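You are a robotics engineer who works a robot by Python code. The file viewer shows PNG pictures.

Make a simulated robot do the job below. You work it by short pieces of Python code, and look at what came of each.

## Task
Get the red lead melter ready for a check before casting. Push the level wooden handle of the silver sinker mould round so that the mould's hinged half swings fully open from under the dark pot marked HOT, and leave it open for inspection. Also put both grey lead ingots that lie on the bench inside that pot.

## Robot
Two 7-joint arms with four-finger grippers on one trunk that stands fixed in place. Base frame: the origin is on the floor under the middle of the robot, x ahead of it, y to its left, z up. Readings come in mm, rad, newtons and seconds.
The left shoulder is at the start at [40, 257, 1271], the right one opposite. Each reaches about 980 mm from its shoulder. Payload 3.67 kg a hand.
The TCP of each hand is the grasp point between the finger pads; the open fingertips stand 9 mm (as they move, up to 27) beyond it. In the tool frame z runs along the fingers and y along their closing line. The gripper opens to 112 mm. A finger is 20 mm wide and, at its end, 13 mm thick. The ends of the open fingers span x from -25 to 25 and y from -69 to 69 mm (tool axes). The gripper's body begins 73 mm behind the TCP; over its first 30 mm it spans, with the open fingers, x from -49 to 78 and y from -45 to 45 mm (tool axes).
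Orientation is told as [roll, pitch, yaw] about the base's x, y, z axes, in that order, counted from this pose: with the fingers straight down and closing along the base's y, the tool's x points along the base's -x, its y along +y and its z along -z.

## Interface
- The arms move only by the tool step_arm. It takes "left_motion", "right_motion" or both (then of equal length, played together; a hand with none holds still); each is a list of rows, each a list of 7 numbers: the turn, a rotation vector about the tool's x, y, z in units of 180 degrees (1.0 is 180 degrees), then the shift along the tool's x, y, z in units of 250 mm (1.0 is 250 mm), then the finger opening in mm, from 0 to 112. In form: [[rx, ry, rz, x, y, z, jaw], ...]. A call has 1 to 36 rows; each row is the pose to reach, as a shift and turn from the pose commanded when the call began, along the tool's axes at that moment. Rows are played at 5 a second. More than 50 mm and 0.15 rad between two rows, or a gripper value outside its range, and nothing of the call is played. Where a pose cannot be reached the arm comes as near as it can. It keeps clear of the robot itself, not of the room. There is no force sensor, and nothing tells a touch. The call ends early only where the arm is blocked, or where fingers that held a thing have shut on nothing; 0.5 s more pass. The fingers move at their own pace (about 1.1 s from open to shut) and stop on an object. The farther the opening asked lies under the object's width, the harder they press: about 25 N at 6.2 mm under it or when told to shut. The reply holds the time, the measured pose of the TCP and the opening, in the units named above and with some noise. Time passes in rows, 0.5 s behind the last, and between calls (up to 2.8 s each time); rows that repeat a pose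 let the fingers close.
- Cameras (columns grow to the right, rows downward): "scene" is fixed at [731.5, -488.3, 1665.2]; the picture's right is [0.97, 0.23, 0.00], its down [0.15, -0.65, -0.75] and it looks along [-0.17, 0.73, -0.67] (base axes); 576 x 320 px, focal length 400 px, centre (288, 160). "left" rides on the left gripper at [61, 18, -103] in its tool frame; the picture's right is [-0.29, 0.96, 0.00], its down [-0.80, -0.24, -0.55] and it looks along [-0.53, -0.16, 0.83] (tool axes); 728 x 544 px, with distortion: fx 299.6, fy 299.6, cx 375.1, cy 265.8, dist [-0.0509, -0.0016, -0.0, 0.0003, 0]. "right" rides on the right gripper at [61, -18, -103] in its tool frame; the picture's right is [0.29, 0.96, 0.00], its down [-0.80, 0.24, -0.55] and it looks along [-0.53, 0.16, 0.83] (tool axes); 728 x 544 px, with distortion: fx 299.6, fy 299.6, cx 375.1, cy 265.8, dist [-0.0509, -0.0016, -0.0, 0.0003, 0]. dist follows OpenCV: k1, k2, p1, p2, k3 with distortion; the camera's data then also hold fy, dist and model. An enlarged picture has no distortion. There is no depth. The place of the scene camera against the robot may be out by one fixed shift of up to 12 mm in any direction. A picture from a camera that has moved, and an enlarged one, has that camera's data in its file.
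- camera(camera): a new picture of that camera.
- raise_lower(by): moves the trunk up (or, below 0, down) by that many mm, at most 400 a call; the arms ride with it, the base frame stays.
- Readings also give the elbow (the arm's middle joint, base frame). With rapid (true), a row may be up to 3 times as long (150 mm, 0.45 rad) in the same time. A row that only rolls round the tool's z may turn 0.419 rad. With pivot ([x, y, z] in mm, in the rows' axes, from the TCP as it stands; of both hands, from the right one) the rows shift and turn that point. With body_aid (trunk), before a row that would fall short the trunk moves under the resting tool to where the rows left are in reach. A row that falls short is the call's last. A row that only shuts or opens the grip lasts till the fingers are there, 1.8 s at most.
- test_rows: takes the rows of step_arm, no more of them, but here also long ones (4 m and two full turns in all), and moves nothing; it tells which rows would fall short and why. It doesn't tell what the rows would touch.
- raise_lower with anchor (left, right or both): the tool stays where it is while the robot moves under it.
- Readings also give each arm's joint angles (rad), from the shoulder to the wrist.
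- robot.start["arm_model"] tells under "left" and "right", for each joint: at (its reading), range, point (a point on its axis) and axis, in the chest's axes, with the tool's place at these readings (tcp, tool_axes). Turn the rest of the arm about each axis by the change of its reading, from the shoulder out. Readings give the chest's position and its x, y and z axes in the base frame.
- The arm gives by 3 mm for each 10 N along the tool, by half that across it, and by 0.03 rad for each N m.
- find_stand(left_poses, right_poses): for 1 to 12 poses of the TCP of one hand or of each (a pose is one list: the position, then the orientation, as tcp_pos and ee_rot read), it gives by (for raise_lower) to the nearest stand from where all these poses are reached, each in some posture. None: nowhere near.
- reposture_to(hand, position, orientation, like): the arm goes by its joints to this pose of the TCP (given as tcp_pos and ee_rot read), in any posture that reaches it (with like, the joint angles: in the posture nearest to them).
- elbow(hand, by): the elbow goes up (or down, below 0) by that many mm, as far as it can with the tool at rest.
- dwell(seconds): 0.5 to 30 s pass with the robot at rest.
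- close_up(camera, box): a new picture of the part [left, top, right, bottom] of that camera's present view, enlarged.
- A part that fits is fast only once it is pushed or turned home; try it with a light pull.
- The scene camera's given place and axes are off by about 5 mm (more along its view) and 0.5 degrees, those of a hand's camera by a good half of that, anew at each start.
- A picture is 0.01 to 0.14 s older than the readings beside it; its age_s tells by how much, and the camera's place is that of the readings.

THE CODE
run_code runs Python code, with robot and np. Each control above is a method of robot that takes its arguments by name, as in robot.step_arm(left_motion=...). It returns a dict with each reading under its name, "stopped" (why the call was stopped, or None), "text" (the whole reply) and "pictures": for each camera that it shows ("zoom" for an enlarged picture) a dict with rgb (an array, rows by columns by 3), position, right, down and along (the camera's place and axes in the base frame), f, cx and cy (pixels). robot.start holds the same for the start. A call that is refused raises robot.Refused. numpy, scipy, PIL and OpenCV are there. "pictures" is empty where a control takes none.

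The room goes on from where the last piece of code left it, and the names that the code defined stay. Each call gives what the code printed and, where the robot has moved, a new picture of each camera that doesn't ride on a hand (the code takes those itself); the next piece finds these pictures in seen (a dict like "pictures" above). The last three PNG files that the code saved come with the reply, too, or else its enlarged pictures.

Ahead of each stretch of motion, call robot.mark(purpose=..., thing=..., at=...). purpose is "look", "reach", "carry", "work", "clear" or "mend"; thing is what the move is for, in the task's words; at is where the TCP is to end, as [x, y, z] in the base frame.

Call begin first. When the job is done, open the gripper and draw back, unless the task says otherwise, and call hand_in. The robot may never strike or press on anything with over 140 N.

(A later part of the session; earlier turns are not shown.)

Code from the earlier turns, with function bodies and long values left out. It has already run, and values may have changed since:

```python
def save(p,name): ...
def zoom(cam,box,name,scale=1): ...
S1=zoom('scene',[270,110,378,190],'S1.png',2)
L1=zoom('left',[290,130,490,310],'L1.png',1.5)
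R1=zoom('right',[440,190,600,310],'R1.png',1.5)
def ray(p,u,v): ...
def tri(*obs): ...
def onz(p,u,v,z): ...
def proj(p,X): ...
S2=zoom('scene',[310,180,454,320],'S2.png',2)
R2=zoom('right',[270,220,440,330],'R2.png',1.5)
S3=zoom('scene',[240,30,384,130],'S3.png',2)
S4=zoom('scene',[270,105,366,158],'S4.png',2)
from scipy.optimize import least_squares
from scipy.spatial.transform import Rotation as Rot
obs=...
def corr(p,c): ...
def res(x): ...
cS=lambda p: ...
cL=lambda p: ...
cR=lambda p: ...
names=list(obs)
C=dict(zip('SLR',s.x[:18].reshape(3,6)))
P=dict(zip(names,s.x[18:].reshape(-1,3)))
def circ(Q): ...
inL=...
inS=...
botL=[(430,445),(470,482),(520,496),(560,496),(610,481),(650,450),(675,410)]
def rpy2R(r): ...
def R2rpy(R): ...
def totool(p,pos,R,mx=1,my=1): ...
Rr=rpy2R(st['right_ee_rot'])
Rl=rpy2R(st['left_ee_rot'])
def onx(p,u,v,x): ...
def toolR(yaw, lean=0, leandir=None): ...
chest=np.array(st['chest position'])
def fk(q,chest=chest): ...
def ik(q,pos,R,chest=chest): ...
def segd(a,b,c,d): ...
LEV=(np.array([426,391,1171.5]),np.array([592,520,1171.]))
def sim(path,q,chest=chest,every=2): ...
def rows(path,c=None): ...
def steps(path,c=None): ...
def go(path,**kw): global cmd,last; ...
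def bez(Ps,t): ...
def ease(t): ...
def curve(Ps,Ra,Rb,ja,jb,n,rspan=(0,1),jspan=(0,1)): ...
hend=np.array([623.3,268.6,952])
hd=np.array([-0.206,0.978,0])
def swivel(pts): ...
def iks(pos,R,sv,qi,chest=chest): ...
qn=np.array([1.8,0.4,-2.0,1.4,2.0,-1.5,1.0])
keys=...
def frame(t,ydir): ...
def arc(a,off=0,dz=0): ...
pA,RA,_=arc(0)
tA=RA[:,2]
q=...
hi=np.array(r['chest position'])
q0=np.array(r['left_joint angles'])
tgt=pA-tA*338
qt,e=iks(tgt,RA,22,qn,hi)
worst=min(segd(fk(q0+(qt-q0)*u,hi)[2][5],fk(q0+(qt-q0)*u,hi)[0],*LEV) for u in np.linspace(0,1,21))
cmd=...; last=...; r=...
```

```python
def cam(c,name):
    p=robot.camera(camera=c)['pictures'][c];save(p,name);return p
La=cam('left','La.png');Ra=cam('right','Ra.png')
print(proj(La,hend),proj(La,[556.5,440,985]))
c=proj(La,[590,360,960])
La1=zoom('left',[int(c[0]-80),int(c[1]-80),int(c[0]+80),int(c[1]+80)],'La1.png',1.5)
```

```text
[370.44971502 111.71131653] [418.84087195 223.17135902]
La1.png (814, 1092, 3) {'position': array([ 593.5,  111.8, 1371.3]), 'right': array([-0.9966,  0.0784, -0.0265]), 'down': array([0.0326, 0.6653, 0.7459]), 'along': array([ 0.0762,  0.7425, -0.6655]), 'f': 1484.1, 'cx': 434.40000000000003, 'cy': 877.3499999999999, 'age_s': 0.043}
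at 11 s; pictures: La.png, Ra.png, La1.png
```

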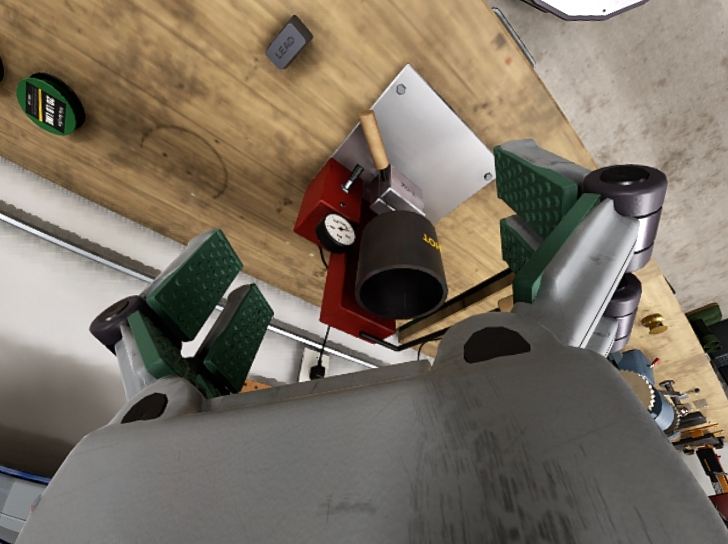

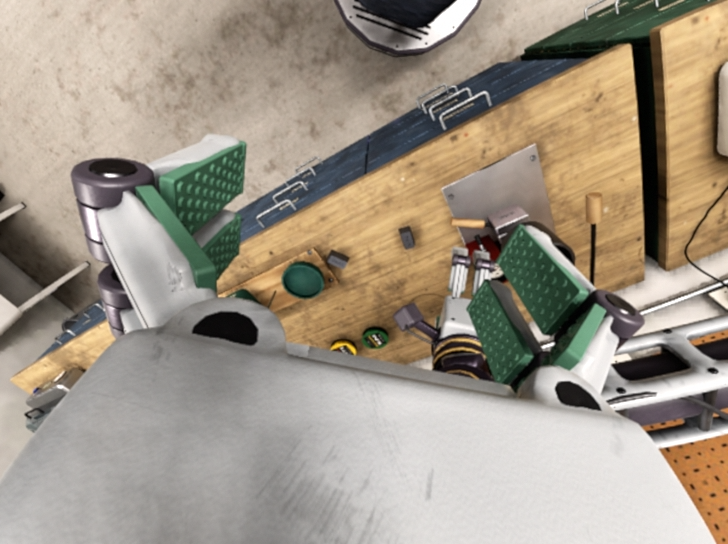

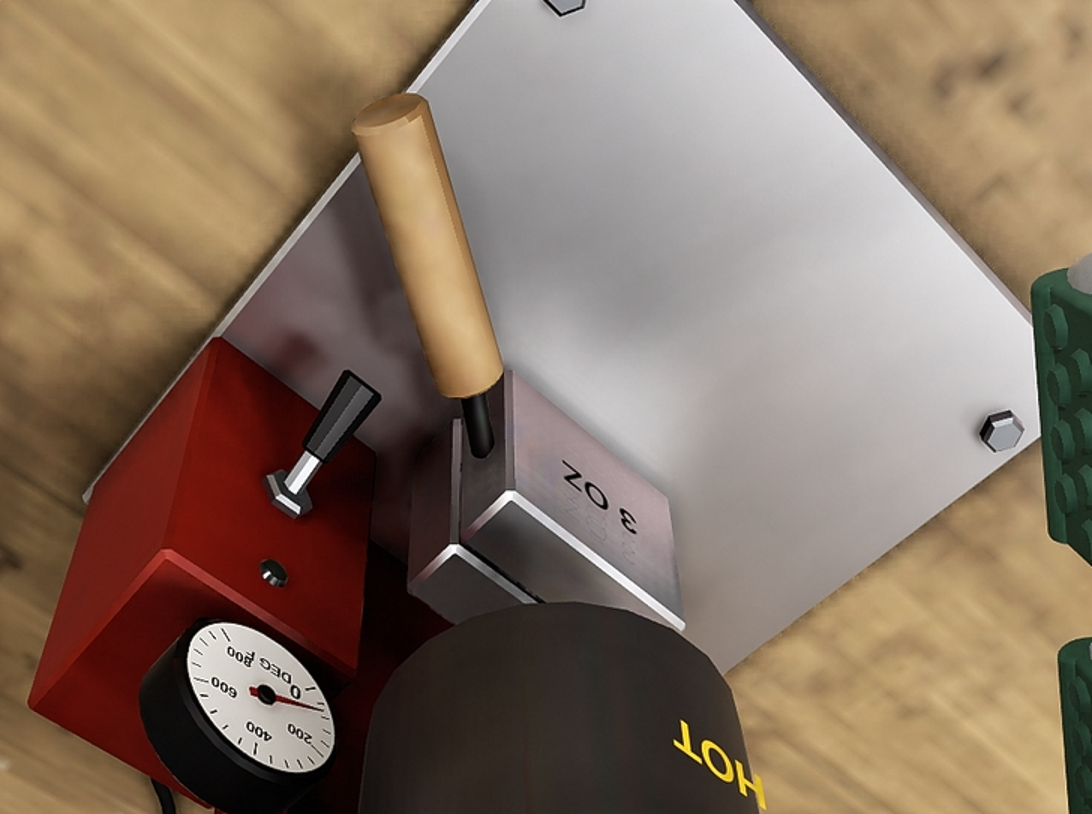

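```python
for n,uv in dict(hend=(390,112),boltB=(1003,434),redc=(217,337),swbase=(289,494),mouldFL=(681,628)).items():
    print(n,(proj(La1,P[n])-uv).round(1), onz(La1,*uv,P[n][2])-P[n].round(1))
Ra1=zoom('right',[380,235,560,385],'Ra1.png',1.5)
S6=zoom('scene',[230,0,390,89],'S6.png',2)
La2=zoom('left',[250,5,430,135],'La2.png',1.5)
```

```text
hend [20.7 -8.8] [5.8 1.8 0. ]
boltB [23.  -3.4] [7.5 0.8 0. ]
redc [17.8 -5.5] [6.4 1.6 0. ]
swbase [17.1 -7.1] [5.8 2.3 0. ]
mouldFL [20.  -3.5] [6.5 1.2 0. ]
Ra1.png (814, 1092, 3) {'position': array([ 368.7,   -3.5, 1638.2]), 'right': array([-0.2883,  0.9575, -0.0018]), 'down': array([0.7981, 0.2415, 0.5521]), 'along': array([ 0.5291,  0.1577, -0.8338]), 'f': 1582.0500000000002, 'cx': 29.849999999999998, 'cy': 165.75, 'age_s': 0.042}
S6.png (640, 1152, 3) {'position': array([ 731.5, -488.3, 1665.2]), 'right': array([0.9726, 0.2325, 0.    ]), 'down': array([ 0.1549, -0.6481, -0.7457]), 'along': array([-0.1734,  0.7252, -0.6663]), 'f': 2874.0, 'cx': 417.8, 'cy': 1150.6, 'age_s': 0.061}
La2.png (814, 1092, 3) {'position': array([ 593.5,  111.8, 1371.3]), 'right': array([-0.9966,  0.0784, -0.0265]), 'down': array([0.0326, 0.6653, 0.7459]), 'along': array([ 0.0762,  0.7425, -0.6655]), 'f': 1695.4499999999998, 'cx': 758.25, 'cy': 1562.25, 'age_s': 0.043}
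at 11 s; pictures: Ra1.png, S6.png, La2.png
```

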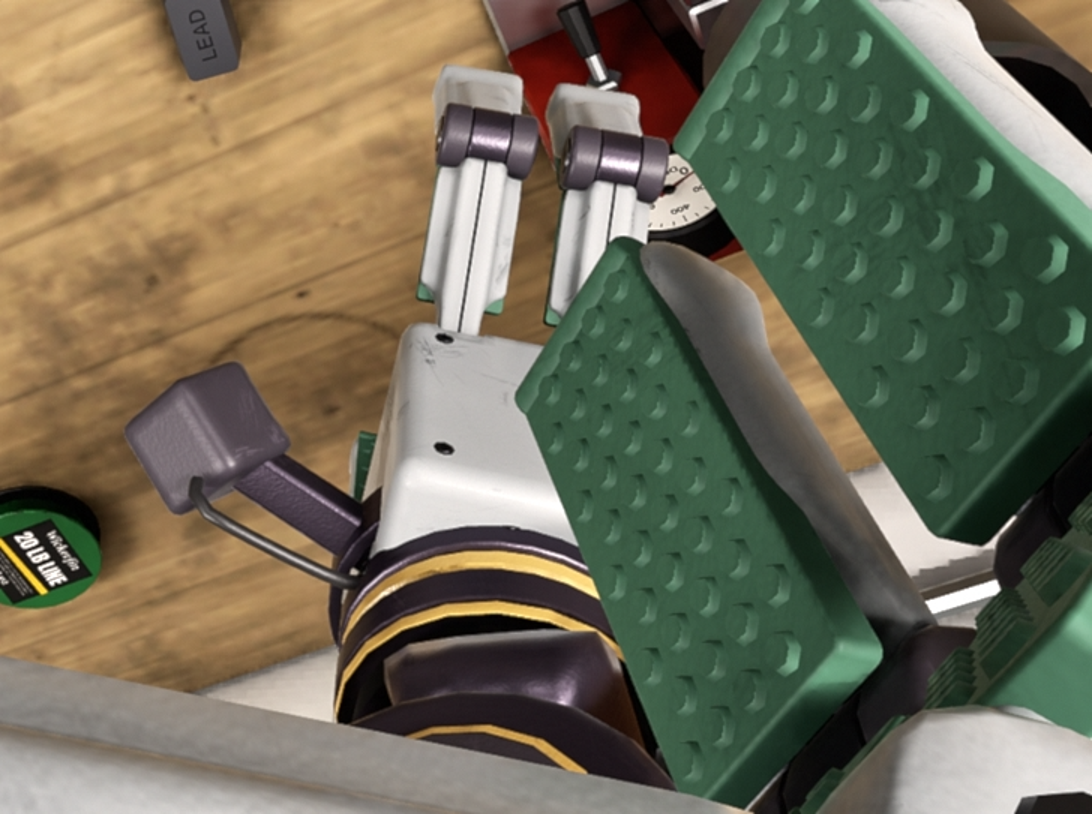

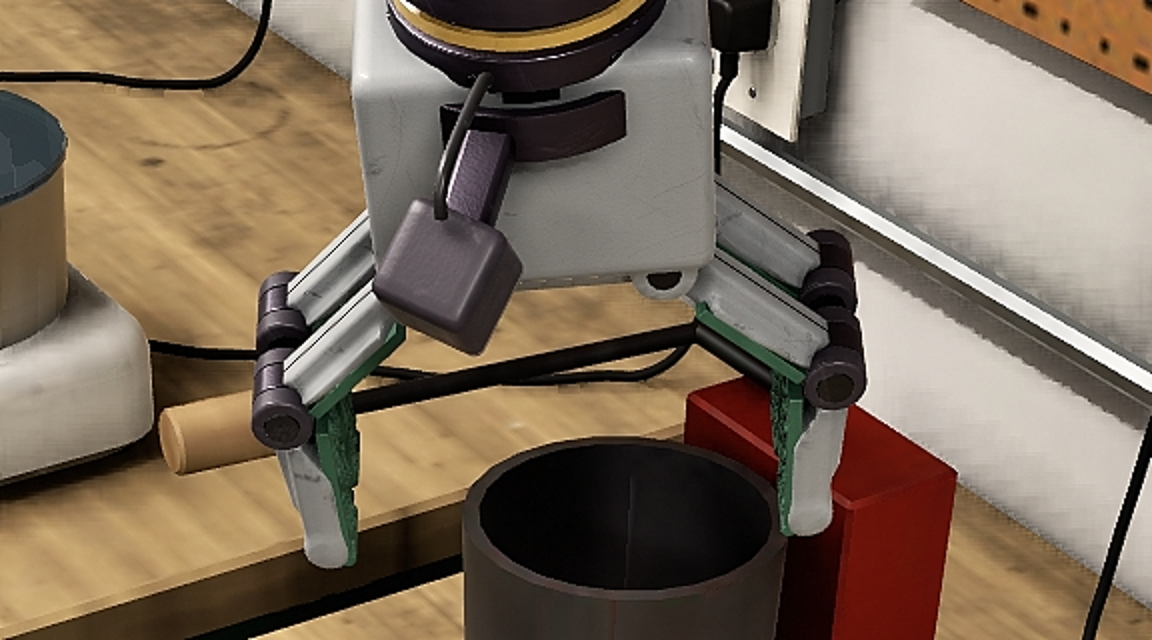

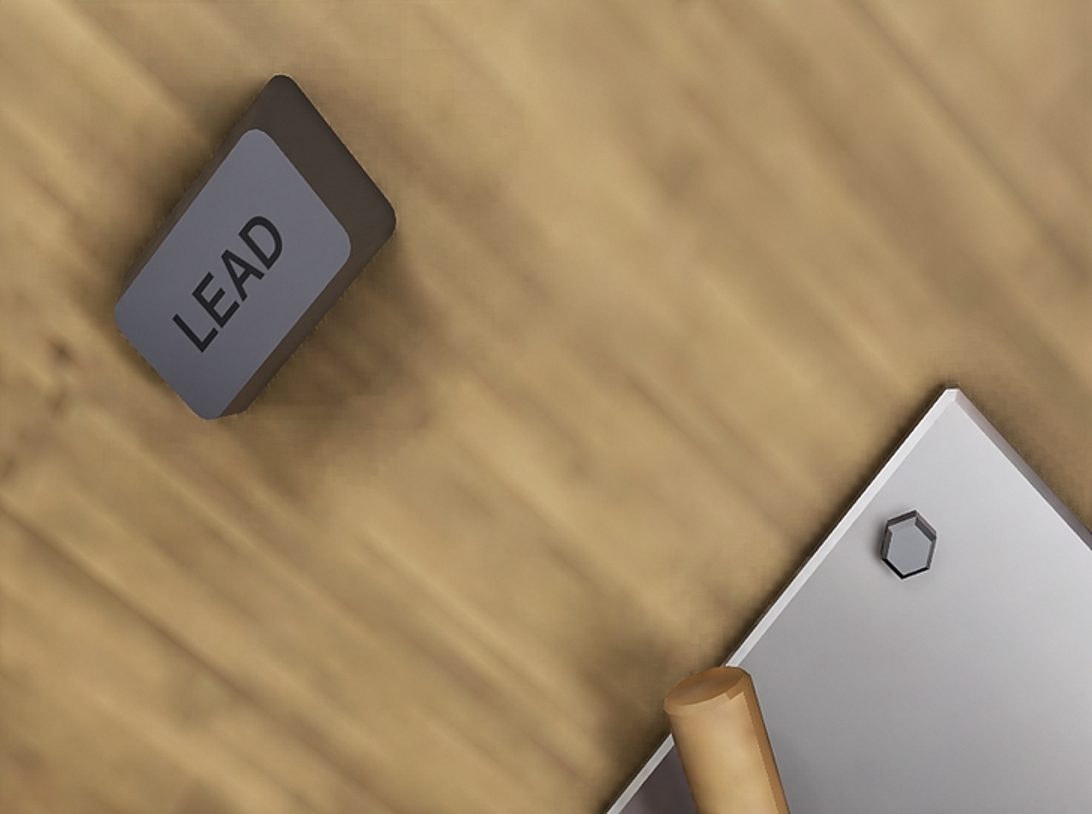

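```python
views={'L':('left',Rl),'R':('right',Rr),'La':('left',rpy2R(last['left_ee_rot']))}
for n,uv in dict(hend=(390,112),boltB=(1003,434),redc=(217,337),swbase=(289,494),mouldFL=(680,627)).items():obs[n].append(('La',La1,*uv))
for n,uv in dict(boltA=(909,547),cornerA=(952,391),ing1=(231,277)).items():obs[n].append(('La',La2,*uv))
obs['mouldFR']=[('S',S4,532,351),('La',La1,511,497)]
obs['gauge']=[('S',S4,857,79),('La',La1,266,695)]
obs['boxtop']=[('S',S4,966,298),('La',La1,167,556)]
def corrs(x):
    out={'S':x[:6]};m={'left':x[6:12],'right':x[12:18]}
    for i,(k,(h,Rt)) in enumerate(views.items()):
        out[k]=np.r_[Rt@m[h][:3],Rt@m[h][3:]]+x[18+6*i:24+6*i]
    return out,m
def BA():
    global C,P,M,names
    names=list(obs);nv=18+6*len(views)
    X0=np.array([tri(*[o[1:] for o in obs[n]])[0] for n in names])
    def res(x):
        Cc,m=corrs(x);X=x[nv:].reshape(-1,3);r=[]
        for n,Xi in zip(names,X):
            for c,p,u,v in obs[n]:
                r+=list((proj(corr(p,Cc[c]),Xi)-[u,v])/(1.5 if p['f']>1000 else 1.0))
        r+=list(x[:3]/7)+list(x[3:6]/0.006)
        for h in m:r+=list(m[h][:3]/2)+list(m[h][3:]/0.004)
        for i in range(len(views)):r+=list(x[18+6*i:21+6*i]/0.8)+list(x[21+6*i:24+6*i]/0.002)
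        return np.array(r)
    s=least_squares(res,np.r_[np.zeros(nv),X0.ravel()],x_scale='jac')
    C,M=corrs(s.x);P=dict(zip(names,s.x[nv:].reshape(-1,3)))
    print('cost',s.cost,np.abs(s.fun).max());print(s.x[:nv].reshape(-1,6).round(4))
    for n in names:print(n,P[n].round(1),end='; ')
np.set_printoptions(suppress=True,linewidth=150)
BA()
zt=P['mouldFL'][2]
for n,uv in dict(FL=(351,182),FR=(532,351),splitL=(436,156),splitR=(616,319),BR=(702,284)).items():print(n,onz(cS(S4),*uv,zt))
print('hstart',tri((cS(S1),516,305),(cR(R1),392,387)))
pt=np.array(last['left_tcp_pos']);Rt=rpy2R(last['left_ee_rot'])
for y in(72.5,-72.5):print(proj(cS(S6),pt+Rt@[25.5,y,-38]))
```

```text
cost 14.18999947965237 1.3789692098019941
[[-5.7463  1.7252 -2.9338 -0.0004 -0.0041  0.0011]
 [-0.9763  1.9949 -0.2476 -0.0035 -0.0003 -0.001 ]
 [ 0.0218 -0.4191 -0.2057  0.003  -0.0023 -0.0012]
 [ 0.2438  0.1214  0.2221  0.0003  0.0001  0.    ]
 [-0.0035 -0.0671  0.0328 -0.0007 -0.0006  0.0003]
 [-0.1653 -0.0768 -0.2166  0.      0.0005  0.0004]]
boltA [575.6 256.6 911.6]; boltB [427.5 404.9 912.5]; cornerA [565.6 226.8 906.3]; cornerB [397.9 395.  905.2]; hend [625.2 271.  950.3]; colFL [ 595.5  494.1 1158.1]; colBR [ 697.8  459.  1158.2]; colFR [ 664.3  424.9 1158.9]; levbend [ 593.7  522.1 1170.5]; levend [ 642.9  473.5 1169.7]; ing1 [721.1 190.2 925.5]; ing2 [845.8  24.5 923.6]; wb1 [841.6 -58.3 917.3]; wb2 [920.1  20.  918.3]; spot [882.  315.3 898.9]; swbase [667.2 376.3 968.8]; redc [693.3 354.2 908.7]; mouldFL [542.8 425.9 983. ]; mouldFR [596.5 373.1 982.2]; gauge [ 663.4  372.8 1069.1]; boxtop [ 693.1  355.9 1027.9]; FL [542.4 425.9 983. ]
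FR [596.6 372.  983. ]
splitL [560.1 441.1 983. ]
splitR [613.2 388.4 983. ]
BR [630.4 406.3 983. ]
hstart (array([607.6, 355.4, 948.5]), [0.1, 0.1])
[272.30877848 435.45122227]
[847.81263203 394.6475169 ]
at 11 s; pictures: none, as the robot has not moved
```

```python
H=np.array([558.5,442.5,0]);hend=np.array([625.2,271.,950])
def arc(a,off=0,dz=0):
    Rz=Rot.from_euler('z',-a,degrees=True).as_matrix()
    c=hend+hd*20;c[2]=949.8
    c=H+Rz@(c-H);h=Rz@hd
    head=np.radians(np.interp(a,[0,30,60,75,90,105,120,135],[80,78,66,55,42,26,9,-8]));lean=np.radians(np.interp(a,[0,60,90,105,135],[15,21,26,26,24]))
    t=np.array([np.sin(lean)*np.cos(head),np.sin(lean)*np.sin(head),-np.cos(lean)])
    y=np.cross(h,t);y/=np.linalg.norm(y);R=np.c_[np.cross(y,t),y,t]
    return (c-t*(9+dz)+y*off,R,40.)
pA,RA,_=arc(0);tA=RA[:,2]
print(robot.test_rows(left_motion=rows([arc(0,0,150),arc(0)]+[arc(a,9) for a in range(5,131,5)]))['text'])
path=curve([cmd[0],pA-70*tA],cmd[1],RA,112,40,11,jspan=(0,.7));print(steps(path))
robot.mark(purpose='reach',thing='wooden handle of the sinker mould',at=[float(x) for x in pA.round()])
go(path)
def clear():
    q=np.array(last['left_joint angles']);p,R,pts,_=fk(q,np.array(last['chest position']))
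    print('   q',q,'swivel %.0f'%np.degrees(swivel(pts)),'lever: upper %.0f fore %.0f hand %.0f'%(segd(pts[1],pts[3],*LEV),segd(pts[3],pts[5],*LEV),segd(pts[5],p,*LEV)))
clear()
Lb=cam('left','Lb.png');Rb_t=rpy2R(last['left_ee_rot'])
def cH(p,Rt):return corr(p,np.r_[Rt@M['left'][:3],Rt@M['left'][3:]])
print(proj(cH(Lb,Rb_t),hend))
Lb1=zoom('left',[250,120,610,390],'Lb1.png',1.5)
```

```text
every row is in reach
(np.float64(36.8), 0.0)
t 13.5 stopped None tcp [616.8, 271.1, 1024.3] err [-0.7  0.7 -1.8] rot err [ 0.001 -0.001 -0.001] jaw 40.1 elbow [326.8, 457.1, 1406.3] chest z 1382.8
   q [ 1.71   0.688 -2.098  1.566  1.47  -1.3    2.69 ] swivel 22 lever: upper 263 fore 169 hand 233
[358.36519247 157.65231465]
Lb1.png (814, 1092, 3) {'position': array([ 607.5,  184.3, 1110.1]), 'right': array([-0.9968,  0.0756, -0.0266]), 'down': array([0.0301, 0.6611, 0.7498]), 'along': array([ 0.0742,  0.7465, -0.6612]), 'f': 860.8499999999999, 'cx': 375.15, 'cy': 440.54999999999995, 'age_s': 0.032}
at 13 s; pictures: scene, Lb.png, Lb1.png
```

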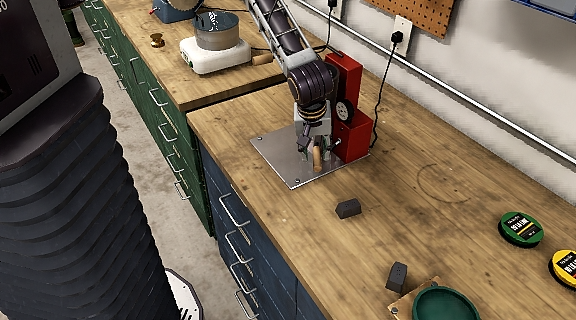

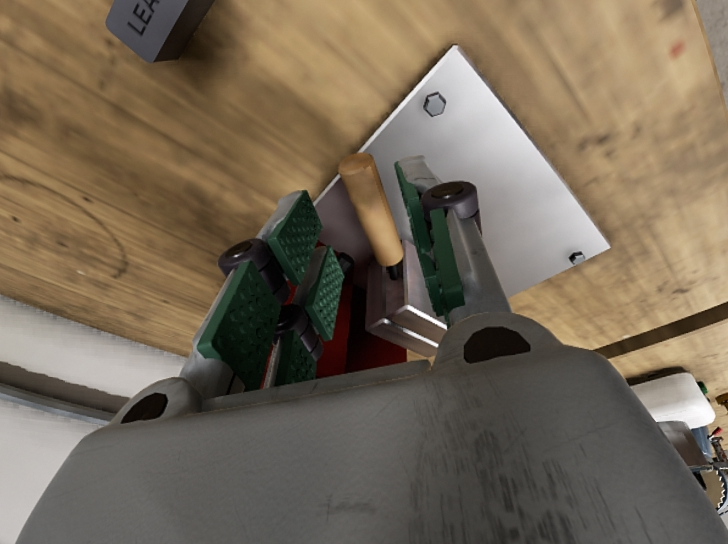

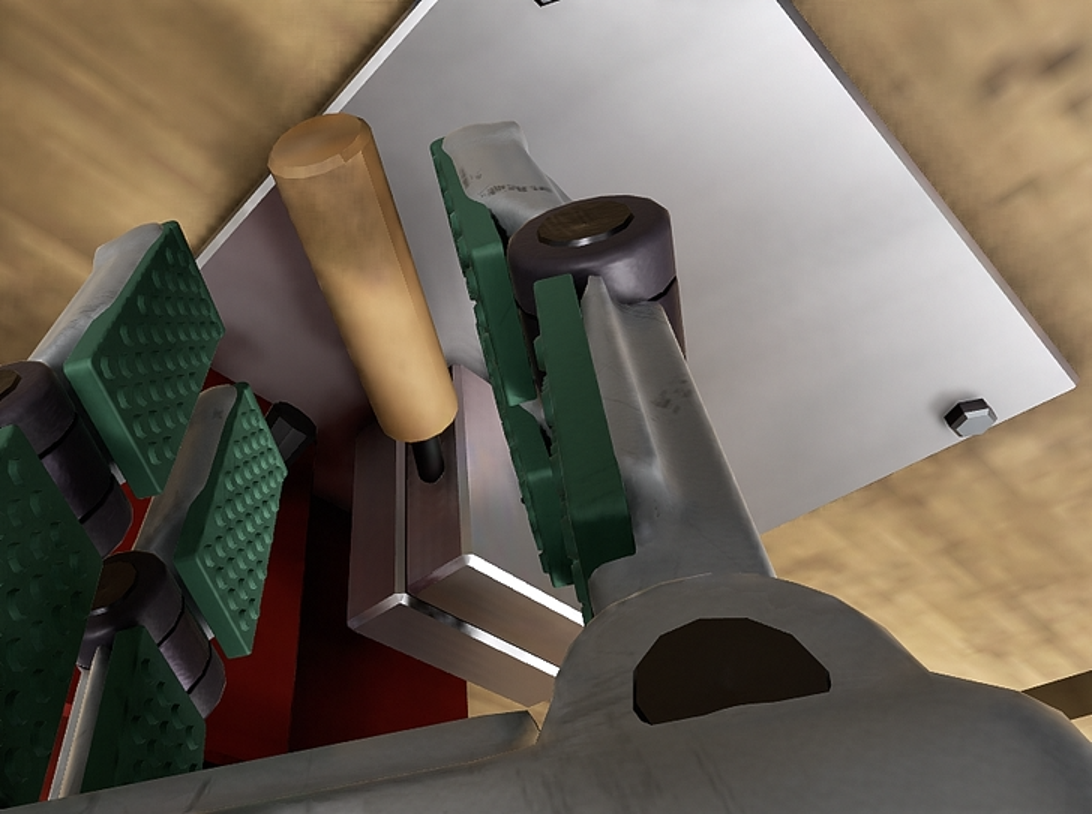

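```python
go(curve([cmd[0],pA],cmd[1],RA,40,40,5))
robot.mark(purpose='work',thing='wooden handle of the sinker mould',at=[float(x) for x in arc(90,9)[0].round()])
path=[]
for i in range(1,14):
    s_=ease(i/13)*(44+3.2)-3.2
    path.append(arc(max(s_,0),9*(1+min(s_,0)/3.2)))
print(steps(path))
go(path);clear();ang=44
Lc=cam('left','Lc.png');Rc_t=rpy2R(last['left_ee_rot'])
Lc1=zoom('left',[250,120,610,390],'Lc1.png',1.5)
S7=zoom('scene',[220,90,380,190],'S7.png',2)
```

```text
t 14.8 stopped None tcp [620.5, 289.1, 957.7] err [-0.2  0.8 -0.8] rot err [ 0.001 -0.001 -0.003] jaw 40.1 elbow [340.3, 448.6, 1378.8] chest z 1382.9
(np.float64(15.5), 0.099)
t 17.9 stopped None tcp [489.9, 290.2, 958.2] err [ 0.4 -1.4 -0.9] rot err [0.001 0.002 0.003] jaw 40.1 elbow [284.9, 510.0, 1382.2] chest z 1384.3
   q [ 1.63   0.88  -2.183  1.955  1.133 -1.293  2.213] swivel 19 lever: upper 279 fore 105 hand 169
Lc1.png (814, 1092, 3) {'position': array([ 430.5,  219.1, 1038.4]), 'right': array([-0.6576,  0.7319,  0.1786]), 'down': array([0.567 , 0.3247, 0.757 ]), 'along': array([ 0.496 ,  0.5991, -0.6285]), 'f': 860.8499999999999, 'cx': 375.15, 'cy': 440.54999999999995, 'age_s': 0.036}
S7.png (640, 1152, 3) {'position': array([ 731.5, -488.3, 1665.2]), 'right': array([0.9726, 0.2325, 0.    ]), 'down': array([ 0.1549, -0.6481, -0.7457]), 'along': array([-0.1734,  0.7252, -0.6663]), 'f': 2557.8, 'cx': 499.2, 'cy': 448.0, 'age_s': 0.054}
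at 18 s; pictures: scene, Lc.png, Lc1.png, S7.png
```

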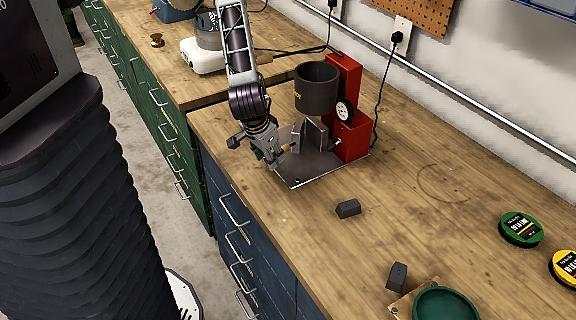

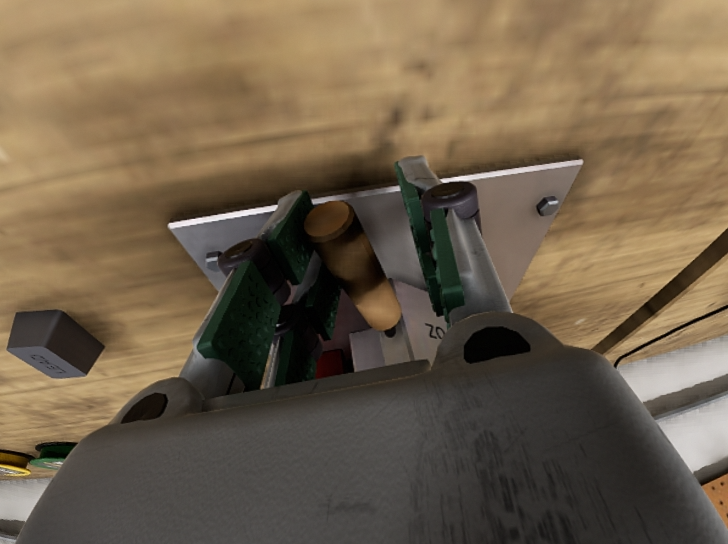

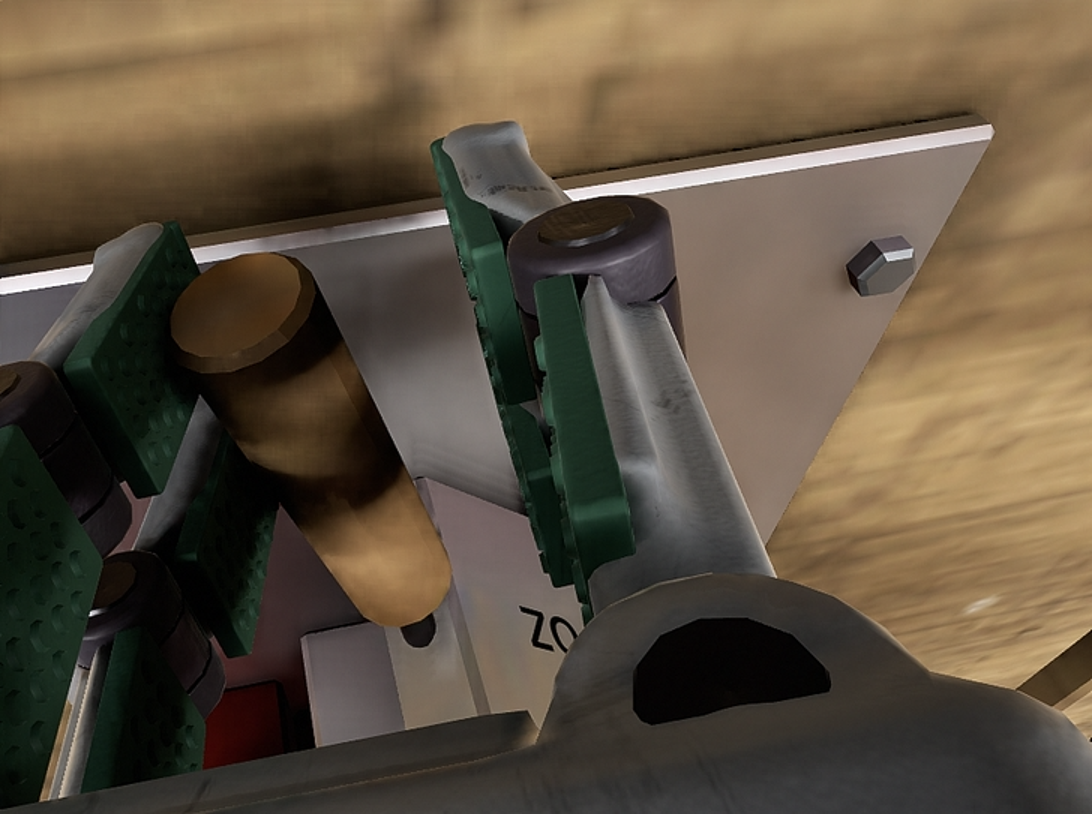

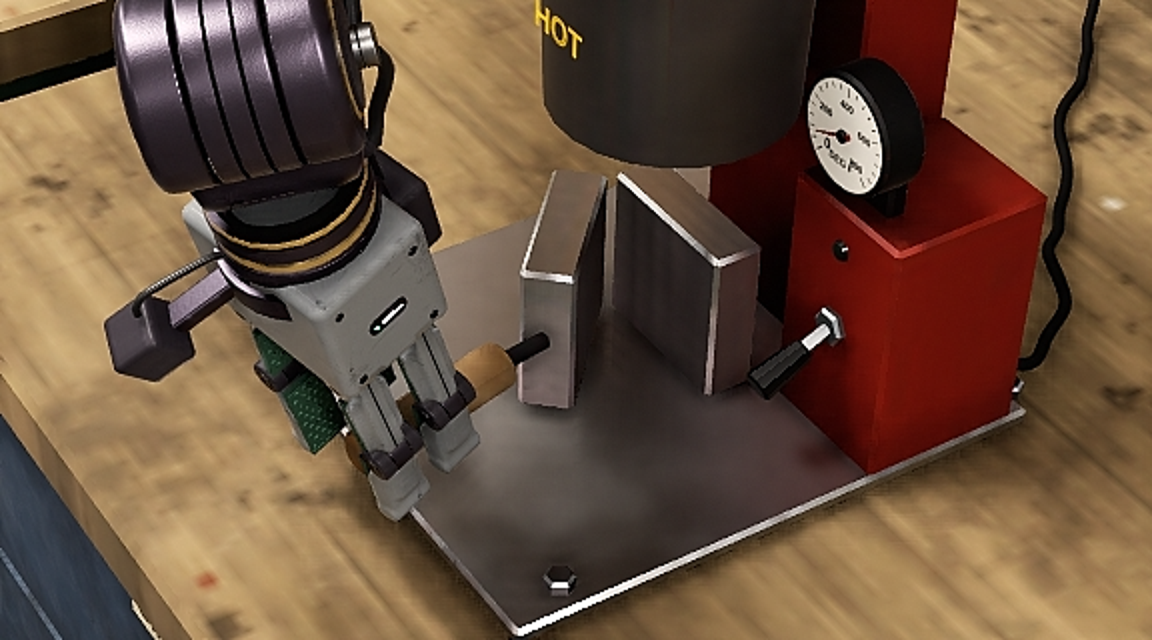

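```python
A0=np.array([onz(cS(S4),*uv,zt)[:2] for uv in[(351,182),(532,351),(610,320),(431,155)]])
def hingefit(p,uvs):
    A1=np.array([onz(cS(p),*uv,zt)[:2] for uv in uvs])
    a=(A0-A0.mean(0))@[1,1j];b=(A1-A1.mean(0))@[1,1j];r=(b*a.conj()).sum();r/=abs(r)
    h=(A1.mean(0)@[1,1j]-r*(A0.mean(0)@[1,1j]))/(1-r);print('angle',-np.degrees(np.angle(r)),'hinge',h,np.abs(b-r*a))
hingefit(S7,[(556,172),(524,272),(572,278),(606,177)])
q=np.array(last['left_joint angles']);ch=np.array(last['chest position'])
for a in range(44,135,6):
    p,R,_=arc(a,9);out=[]
    for sv in(19,0):
        qq,e=iks(p,R,sv,q,ch);pts=fk(qq,ch)[2];out.append((round(np.degrees(swivel(pts))),round(segd(pts[3],pts[5],*LEV)),round(segd(pts[5],p,*LEV))))
    print(a,out,qq.round(2),'lever end in tool',(R.T@(LEV[0]-p)).round())
```

```text
angle 43.484051792458935 hinge (555.5709258440542+445.4668319421665j) [1.13449649 0.4173734  0.62524131 0.72657709]
44 [(19, 100, 168), (0, 81, 168)] [ 1.16  0.98 -1.64  1.94  0.94 -1.51  2.06] lever end in tool [-113.  125. -175.]
50 [(19, 100, 158), (0, 86, 158)] [ 1.13  1.02 -1.63  1.99  0.91 -1.51  1.97] lever end in tool [-105.  118. -176.]
56 [(19, 100, 147), (0, 92, 147)] [ 1.11  1.07 -1.62  2.05  0.87 -1.5   1.87] lever end in tool [ -98.  110. -176.]
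62 [(19, 102, 138), (0, 98, 138)] [ 1.06  1.13 -1.6   2.1   0.82 -1.49  1.77] lever end in tool [ -94.  101. -177.]
68 [(19, 105, 129), (0, 106, 129)] [ 1.    1.18 -1.56  2.15  0.76 -1.47  1.67] lever end in tool [ -92.   91. -178.]
74 [(19, 109, 122), (0, 112, 122)] [ 0.9   1.25 -1.48  2.2   0.69 -1.45  1.55] lever end in tool [ -92.   80. -179.]
80 [(19, 114, 117), (0, 117, 117)] [ 0.73  1.31 -1.34  2.24  0.62 -1.41  1.43] lever end in tool [ -94.   69. -180.]
86 [(19, 118, 113), (0, 120, 113)] [ 0.44  1.36 -1.06  2.27  0.56 -1.35  1.29] lever end in tool [ -98.   58. -180.]
92 [(18, 119, 112), (0, 119, 112)] [-0.02  1.39 -0.61  2.29  0.51 -1.28  1.14] lever end in tool [-102.   45. -181.]
98 [(15, 118, 112), (0, 118, 112)] [-0.51  1.36 -0.12  2.3   0.5  -1.19  0.97] lever end in tool [-107.   31. -183.]
104 [(19, 121, 115), (12, 121, 115)] [ 1.88  1.64 -2.57  2.29  0.54 -1.01  0.97] lever end in tool [-114.   17. -184.]
110 [(19, 126, 121), (9, 126, 121)] [ 1.92  1.76 -2.57  2.27  0.59 -0.94  0.72] lever end in tool [-121.    2. -185.]
116 [(19, 134, 129), (6, 134, 129)] [ 1.96  1.86 -2.57  2.23  0.68 -0.89  0.45] lever end in tool [-128.  -13. -185.]
122 [(19, 145, 140), (3, 145, 140)] [ 2.02  1.93 -2.57  2.18  0.8  -0.86  0.18] lever end in tool [-137.  -26. -184.]
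128 [(19, 157, 152), (1, 157, 152)] [ 2.08  1.98 -2.57  2.13  0.93 -0.85 -0.09] lever end in tool [-147.  -39. -182.]
134 [(19, 170, 165), (0, 170, 165)] [ 2.12  2.   -2.56  2.06  1.07 -0.85 -0.32] lever end in tool [-157.  -50. -180.]
at 18 s; pictures: none, as the robot has not moved
```

```python
def push_on(amax,da=6):
    global ang
    while ang<amax:
        go([arc(ang+da/2,9),arc(ang+da,9)]);ang+=da
        lag=-(np.array(last['left_tcp_pos'])-cmd[0])@cmd[1][:,1];dj=last['left_grip_width']-40.1
        print('ANG',ang,'lag %.1f djaw %.1f'%(lag,dj));clear()
        pts=fk(np.array(last['left_joint angles']),np.array(last['chest position']))[2]
        if last['stopped'] or lag+max(dj,0)/2>2.6 or dj>1.2 or segd(pts[3],pts[5],*LEV)<85:break
push_on(92)
Ld=cam('left','Ld.png')
S8=zoom('scene',[190,60,380,190],'S8.png',2)
```

```text
t 18.8 stopped None tcp [475.2, 299.8, 959.6] err [1.  0.3 0.3] rot err [-0.003 -0.001 -0.   ] jaw 40.1 elbow [271.2, 524.0, 1377.5] chest z 1384.1
ANG 50 lag 0.5 djaw 0.0
   q [ 1.6    0.941 -2.161  2.011  1.068 -1.312  2.117] swivel 17 lever: upper 288 fore 102 hand 158
t 19.8 stopped None tcp [460.3, 310.2, 960.2] err [0.4 1.3 0.7] rot err [-0.005 -0.003 -0.002] jaw 40.1 elbow [251.5, 536.7, 1370.9] chest z 1382.2
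ANG 56 lag -0.7 djaw 0.0
   q [ 1.597  1.002 -2.162  2.072  1.011 -1.323  2.018] swivel 16 lever: upper 302 fore 102 hand 146
t 20.8 stopped None tcp [446.3, 320.3, 959.7] err [-0.3  0.5  0.1] rot err [-0.002  0.003 -0.003] jaw 40.1 elbow [237.7, 550.1, 1369.4] chest z 1382.5
ANG 62 lag -0.6 djaw 0.0
   q [ 1.581  1.058 -2.164  2.122  0.951 -1.335  1.916] swivel 15 lever: upper 315 fore 104 hand 138
t 21.7 stopped None tcp [436.3, 331.9, 960.5] err [ 1.9 -0.   0.8] rot err [-0.002  0.002 -0.001] jaw 40.1 elbow [218.1, 564.3, 1365.8] chest z 1381.7
ANG 68 lag 0.9 djaw 0.0
   q [ 1.569  1.122 -2.169  2.169  0.876 -1.33   1.815] swivel 14 lever: upper 330 fore 107 hand 129
t 22.6 stopped None tcp [424.2, 347.2, 958.7] err [ 0.6  1.9 -1.1] rot err [-0.002 -0.002 -0.001] jaw 40.1 elbow [192.3, 575.1, 1358.0] chest z 1382.7
ANG 74 lag -1.1 djaw 0.0
   q [ 1.52   1.203 -2.143  2.215  0.787 -1.325  1.7  ] swivel 13 lever: upper 348 fore 113 hand 123
t 23.4 stopped None tcp [414.6, 359.6, 959.9] err [ 0.5 -0.2 -0. ] rot err [ 0.001 -0.003 -0.   ] jaw 40.1 elbow [168.1, 583.3, 1357.5] chest z 1382.7
ANG 80 lag 0.3 djaw 0.0
   q [ 1.525  1.272 -2.171  2.255  0.707 -1.297  1.593] swivel 13 lever: upper 365 fore 119 hand 119
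t 24.4 stopped None tcp [406.2, 374.8, 960.6] err [ 0.  -0.4  0.6] rot err [-0.003  0.003  0.002] jaw 40.1 elbow [136.0, 596.7, 1352.8] chest z 1382.3
ANG 86 lag 0.2 djaw 0.0
   q [ 1.468  1.367 -2.131  2.292  0.634 -1.264  1.456] swivel 12 lever: upper 386 fore 123 hand 116
t 25.4 stopped None tcp [400.5, 390.3, 959.9] err [ 0.6 -1.  -0.1] rot err [-0.001  0.004  0.002] jaw 40.1 elbow [108.4, 601.7, 1358.4] chest z 1382.3
ANG 92 lag 1.1 djaw 0.0
   q [ 1.466  1.449 -2.147  2.309  0.572 -1.197  1.323] swivel 12 lever: upper 403 fore 122 hand 114
S8.png (640, 1152, 3) {'position': array([ 731.5, -488.3, 1665.2]), 'right': array([0.9726, 0.2325, 0.    ]), 'down': array([ 0.1549, -0.6481, -0.7457]), 'along': array([-0.1734,  0.7252, -0.6663]), 'f': 1967.6, 'cx': 590.8, 'cy': 492.4, 'age_s': 0.077}
at 25 s; pictures: scene, Ld.png, S8.png
```

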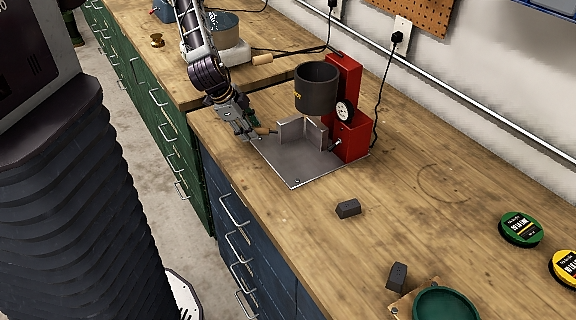

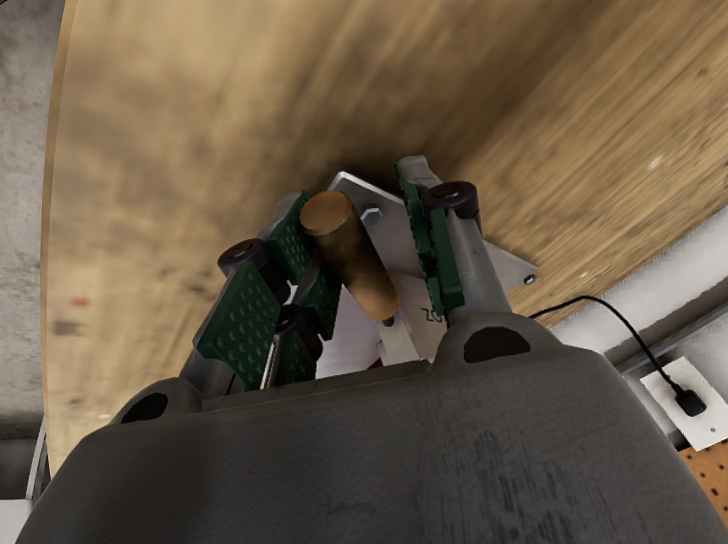

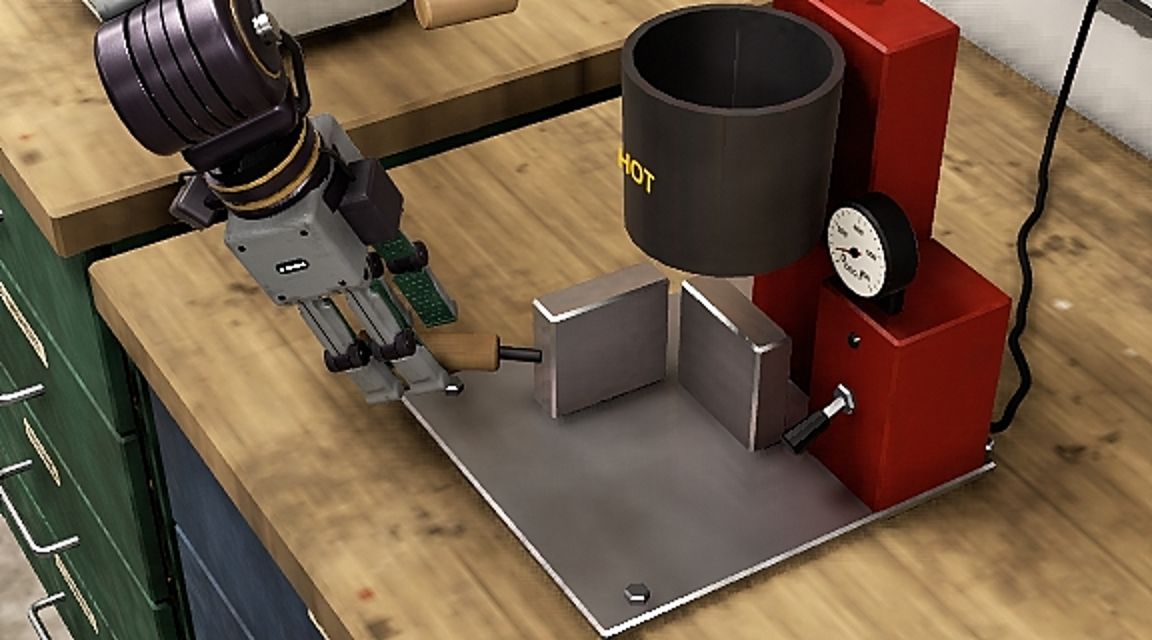

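```python
hingefit(S8,[(648,264),(535,301),(553,317),(666,279)])
push_on(122,5)
Le=cam('left','Le.png')
S9=zoom('scene',[190,60,380,190],'S9.png',2)
```

```text
angle 91.60295990585668 hinge (555.4239059954368+445.7987637317832j) [2.54004218 1.55492482 1.9355825  2.19048873]
t 26.3 stopped None tcp [396.8, 401.4, 961.0] err [ 0.7 -4.   1. ] rot err [-0.004 -0.001 -0.005] jaw 41.2 elbow [77.8, 608.9, 1359.0] chest z 1382.0
ANG 97 lag 3.7 djaw 1.1
   q [ 1.459  1.529 -2.152  2.32   0.543 -1.115  1.192] swivel 13 lever: upper 419 fore 124 hand 116
S9.png (640, 1152, 3) {'position': array([ 731.5, -488.3, 1665.2]), 'right': array([0.9726, 0.2325, 0.    ]), 'down': array([ 0.1549, -0.6481, -0.7457]), 'along': array([-0.1734,  0.7252, -0.6663]), 'f': 1967.6, 'cx': 590.8, 'cy': 492.4, 'age_s': 0.111}
at 26 s; pictures: scene, Le.png, S9.png
```

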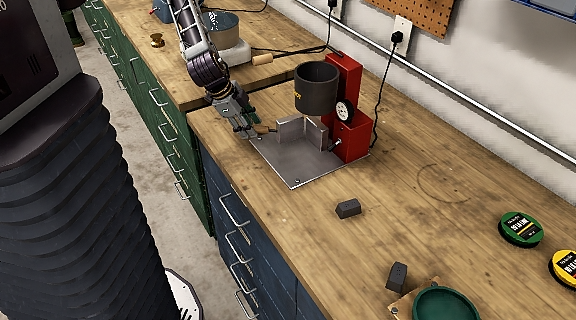

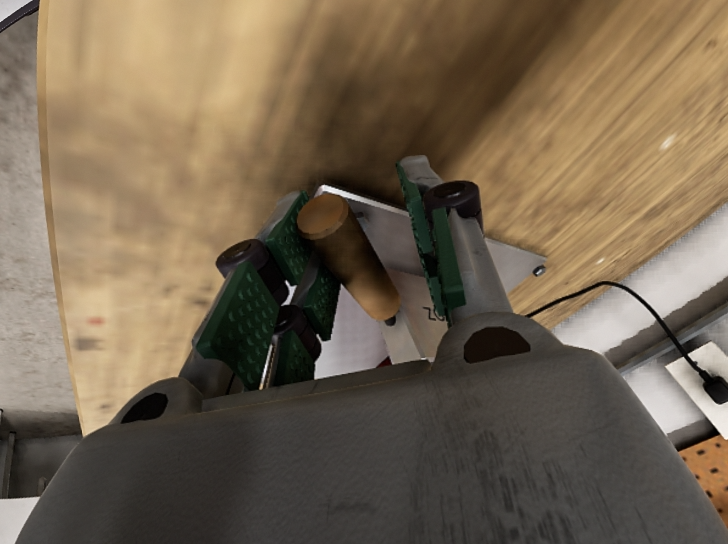

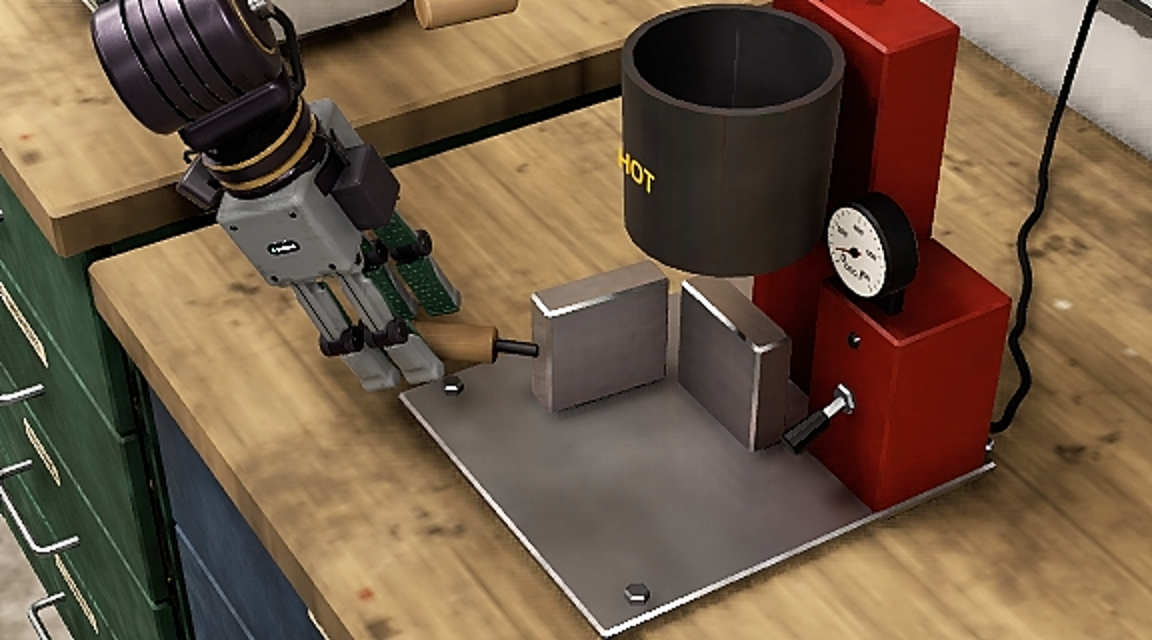

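```python
Sa=zoom('scene',[240,105,336,158],'Sa.png',2)
push_on(98,1.8)
Sb=zoom('scene',[240,105,336,158],'Sb.png',2)
```

```text
Sa.png (640, 1152, 3) {'position': array([ 731.5, -488.3, 1665.2]), 'right': array([0.9726, 0.2325, 0.    ]), 'down': array([ 0.1549, -0.6481, -0.7457]), 'along': array([-0.1734,  0.7252, -0.6663]), 'f': 4796.0, 'cx': 576.0, 'cy': 662.0, 'age_s': 0.111}
t 27.4 stopped None tcp [396.6, 404.4, 959.0] err [ 1.6 -6.1 -1. ] rot err [-0.011 -0.01   0.003] jaw 43.6 elbow [73.3, 605.7, 1361.2] chest z 1382.6
ANG 98.8 lag 6.3 djaw 3.5
   q [ 1.456  1.552 -2.15   2.323  0.532 -1.084  1.164] swivel 13 lever: upper 422 fore 124 hand 115
Sb.png (640, 1152, 3) {'position': array([ 731.5, -488.3, 1665.2]), 'right': array([0.9726, 0.2325, 0.    ]), 'down': array([ 0.1549, -0.6481, -0.7457]), 'along': array([-0.1734,  0.7252, -0.6663]), 'f': 4796.0, 'cx': 576.0, 'cy': 662.0, 'age_s': 0.079}
at 27 s; pictures: scene, Sa.png, Sb.png
```

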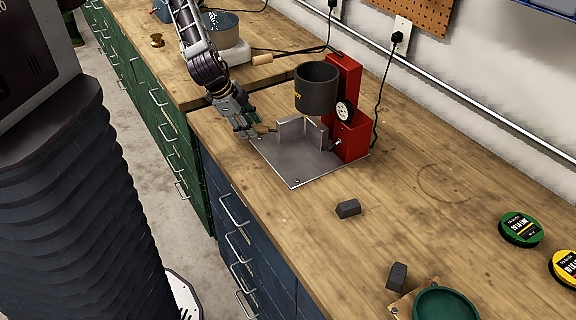

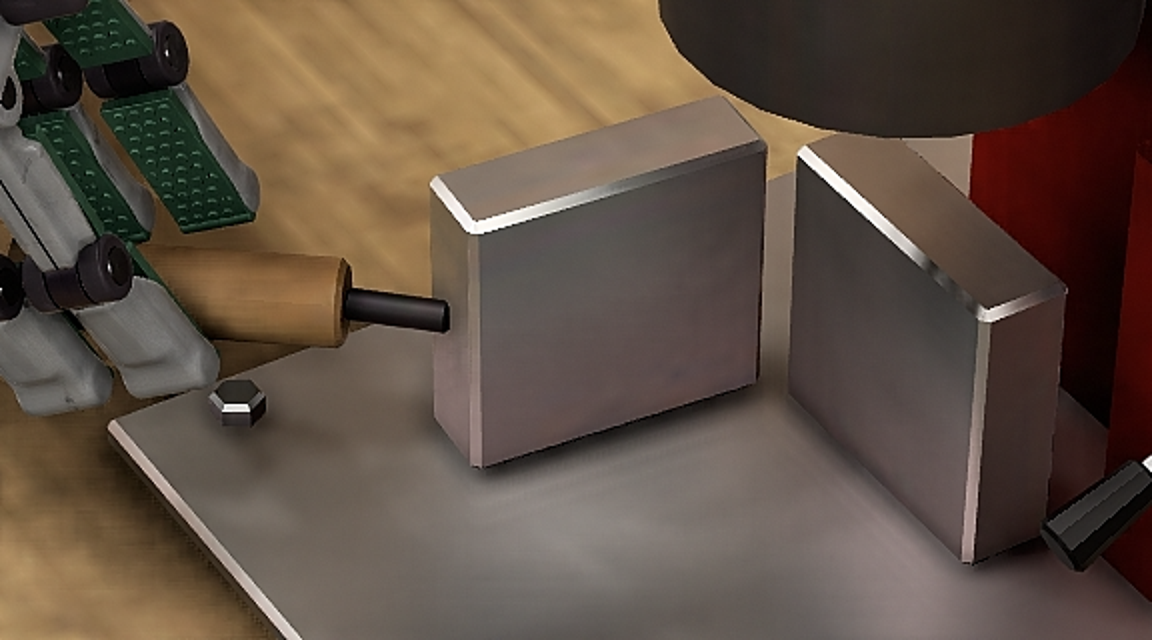

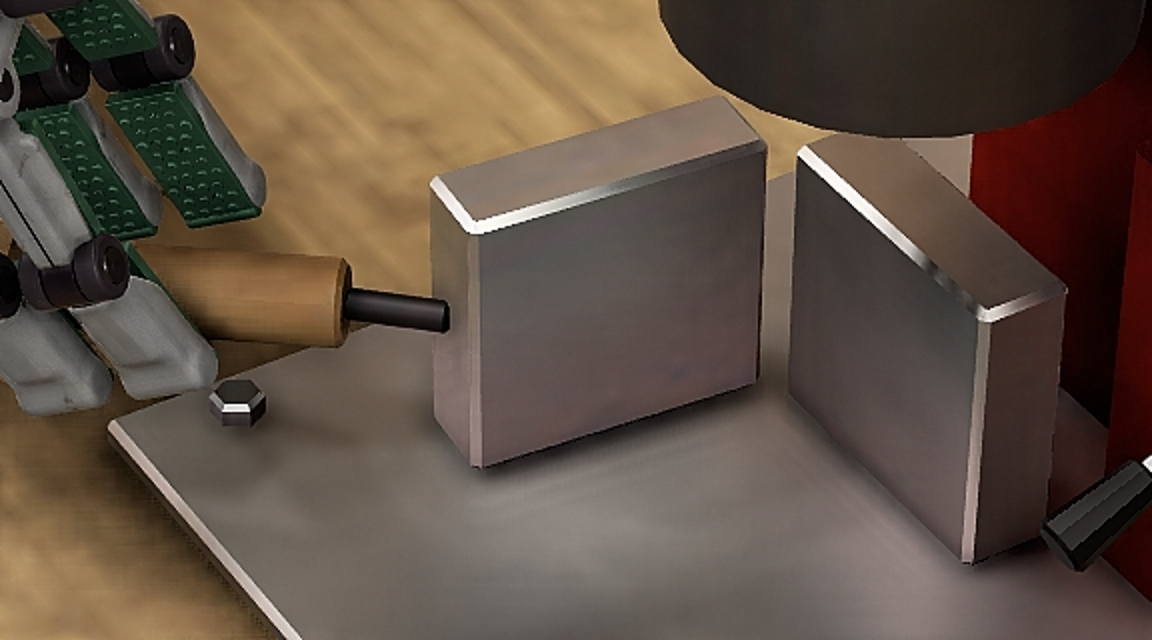

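```python
views['Lb']=('left',Rb_t);views['Lc']=('left',Rc_t)
obs['boltA'].append(('Lb',Lb,434.5,104.5));obs['cornerA']+= [('Lb',Lb,455,46),('Lc',Lc,169,226)]
obs['boltB']+=[('Lb',Lb1,972,421),('Lc',Lc1,886,272)];obs['hend'].append(('Lb',Lb1,317,142))
obs['cornerB']+=[('Lb',Lb1,1072,384),('Lc',Lc1,989,131)];obs['mouldFR'].append(('Lb',Lb1,467,560))
BA()
print()
for z in (1148,1150,1152):
    print(z,circ(np.array([onz(cL(L1),u,v,z) for u,v in inL])),circ(np.array([onz(cS(S3),u,v,z) for u,v in inS])))
for z in (1045,1050,1055,1060):print(z,circ(np.array([onz(cL(L1),u,v,z) for u,v in botL])))
cLa=corr(La2,C['La'])
Q=np.array([onz(cLa,u,v,P['ing1'][2]) for u,v in[(252,120),(356,247),(208,426),(111,316)]]);print(Q,Q.mean(0))
for i in range(4):
    d=Q[(i+1)%4]-Q[i];print('   ',np.linalg.norm(d).round(1),np.degrees(np.arctan2(d[1],d[0])).round(1))
print('ing1 bottom corners',tri((cLa,281,74),(cR(R2),843,246),(cS(S2),390,180)),tri((cLa,396,219),(cR(R2),923,223),(cS(S2),362,141)))
```

```text
cost 20.28112630023435 1.500090359737571
[[-6.6523  2.3112 -3.2127  0.0007 -0.0058  0.0014]
 [-1.1293  3.0002 -0.0621 -0.0029 -0.0011 -0.0009]
 [-0.0259 -0.0979 -0.3203  0.0023 -0.0028 -0.0017]
 [ 0.0526  0.1907  0.3151  0.0005  0.0002  0.0002]
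 [ 0.0042 -0.0157  0.0512 -0.0006 -0.0007  0.0004]
 [ 0.2569  0.2256  0.0359  0.0008 -0.0009  0.0007]
 [-0.7371 -0.541  -0.8721 -0.0011  0.0013 -0.    ]
 [ 0.5103  0.1101  0.5117  0.0004 -0.0004 -0.0007]]
boltA [575.9 257.6 912.2]; boltB [427.8 405.7 913. ]; cornerA [565.8 227.8 906.7]; cornerB [398.2 396.1 906.2]; hend [625.3 272.  951.2]; colFL [ 595.2  494.9 1158.9]; colBR [ 697.4  459.9 1159. ]; colFR [ 664.   425.9 1159.6]; levbend [ 593.4  522.9 1171.3]; levend [ 642.5  474.4 1170.5]; ing1 [721.2 191.2 926.3]; ing2 [845.9  25.7 924.5]; wb1 [841.7 -57.1 918.1]; wb2 [920.2  21.3 919.2]; spot [881.9 316.3 900. ]; swbase [667.2 377.1 969.8]; redc [693.4 355.2 909.7]; mouldFL [542.9 426.8 983.8]; mouldFR [596.6 373.2 983.9]; gauge [ 663.2  373.2 1070.2]; boxtop [ 693.   356.5 1029. ]; 
1148 [587.9 416.8  52.2] [586.1 421.5  51.6]
1150 [586.8 417.   51.9] [586.7 417.9  51.4]
1152 [585.7 417.2  51.6] [587.2 414.4  51.2]
1045 [591.2 415.7  50.8]
1050 [589.2 416.   50.2]
1055 [587.  416.4  49.6]
1060 [584.9 416.7  49. ]
[[708.8 166.  926.3]
 [692.9 188.  926.3]
 [734.8 217.7 926.3]
 [749.5 196.  926.3]] [721.5   191.925 926.3  ]
    27.1 125.9
    51.4 35.3
    26.2 -55.9
    50.6 -143.6
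ing1 bottom corners (array([707.9, 162.7, 898.9]), [0.4, 0.2, 0.3]) (array([689.6, 188.5, 897.4]), [0.3, 0.6, 0.5])
at 27 s; pictures: none, as the robot has not moved
```

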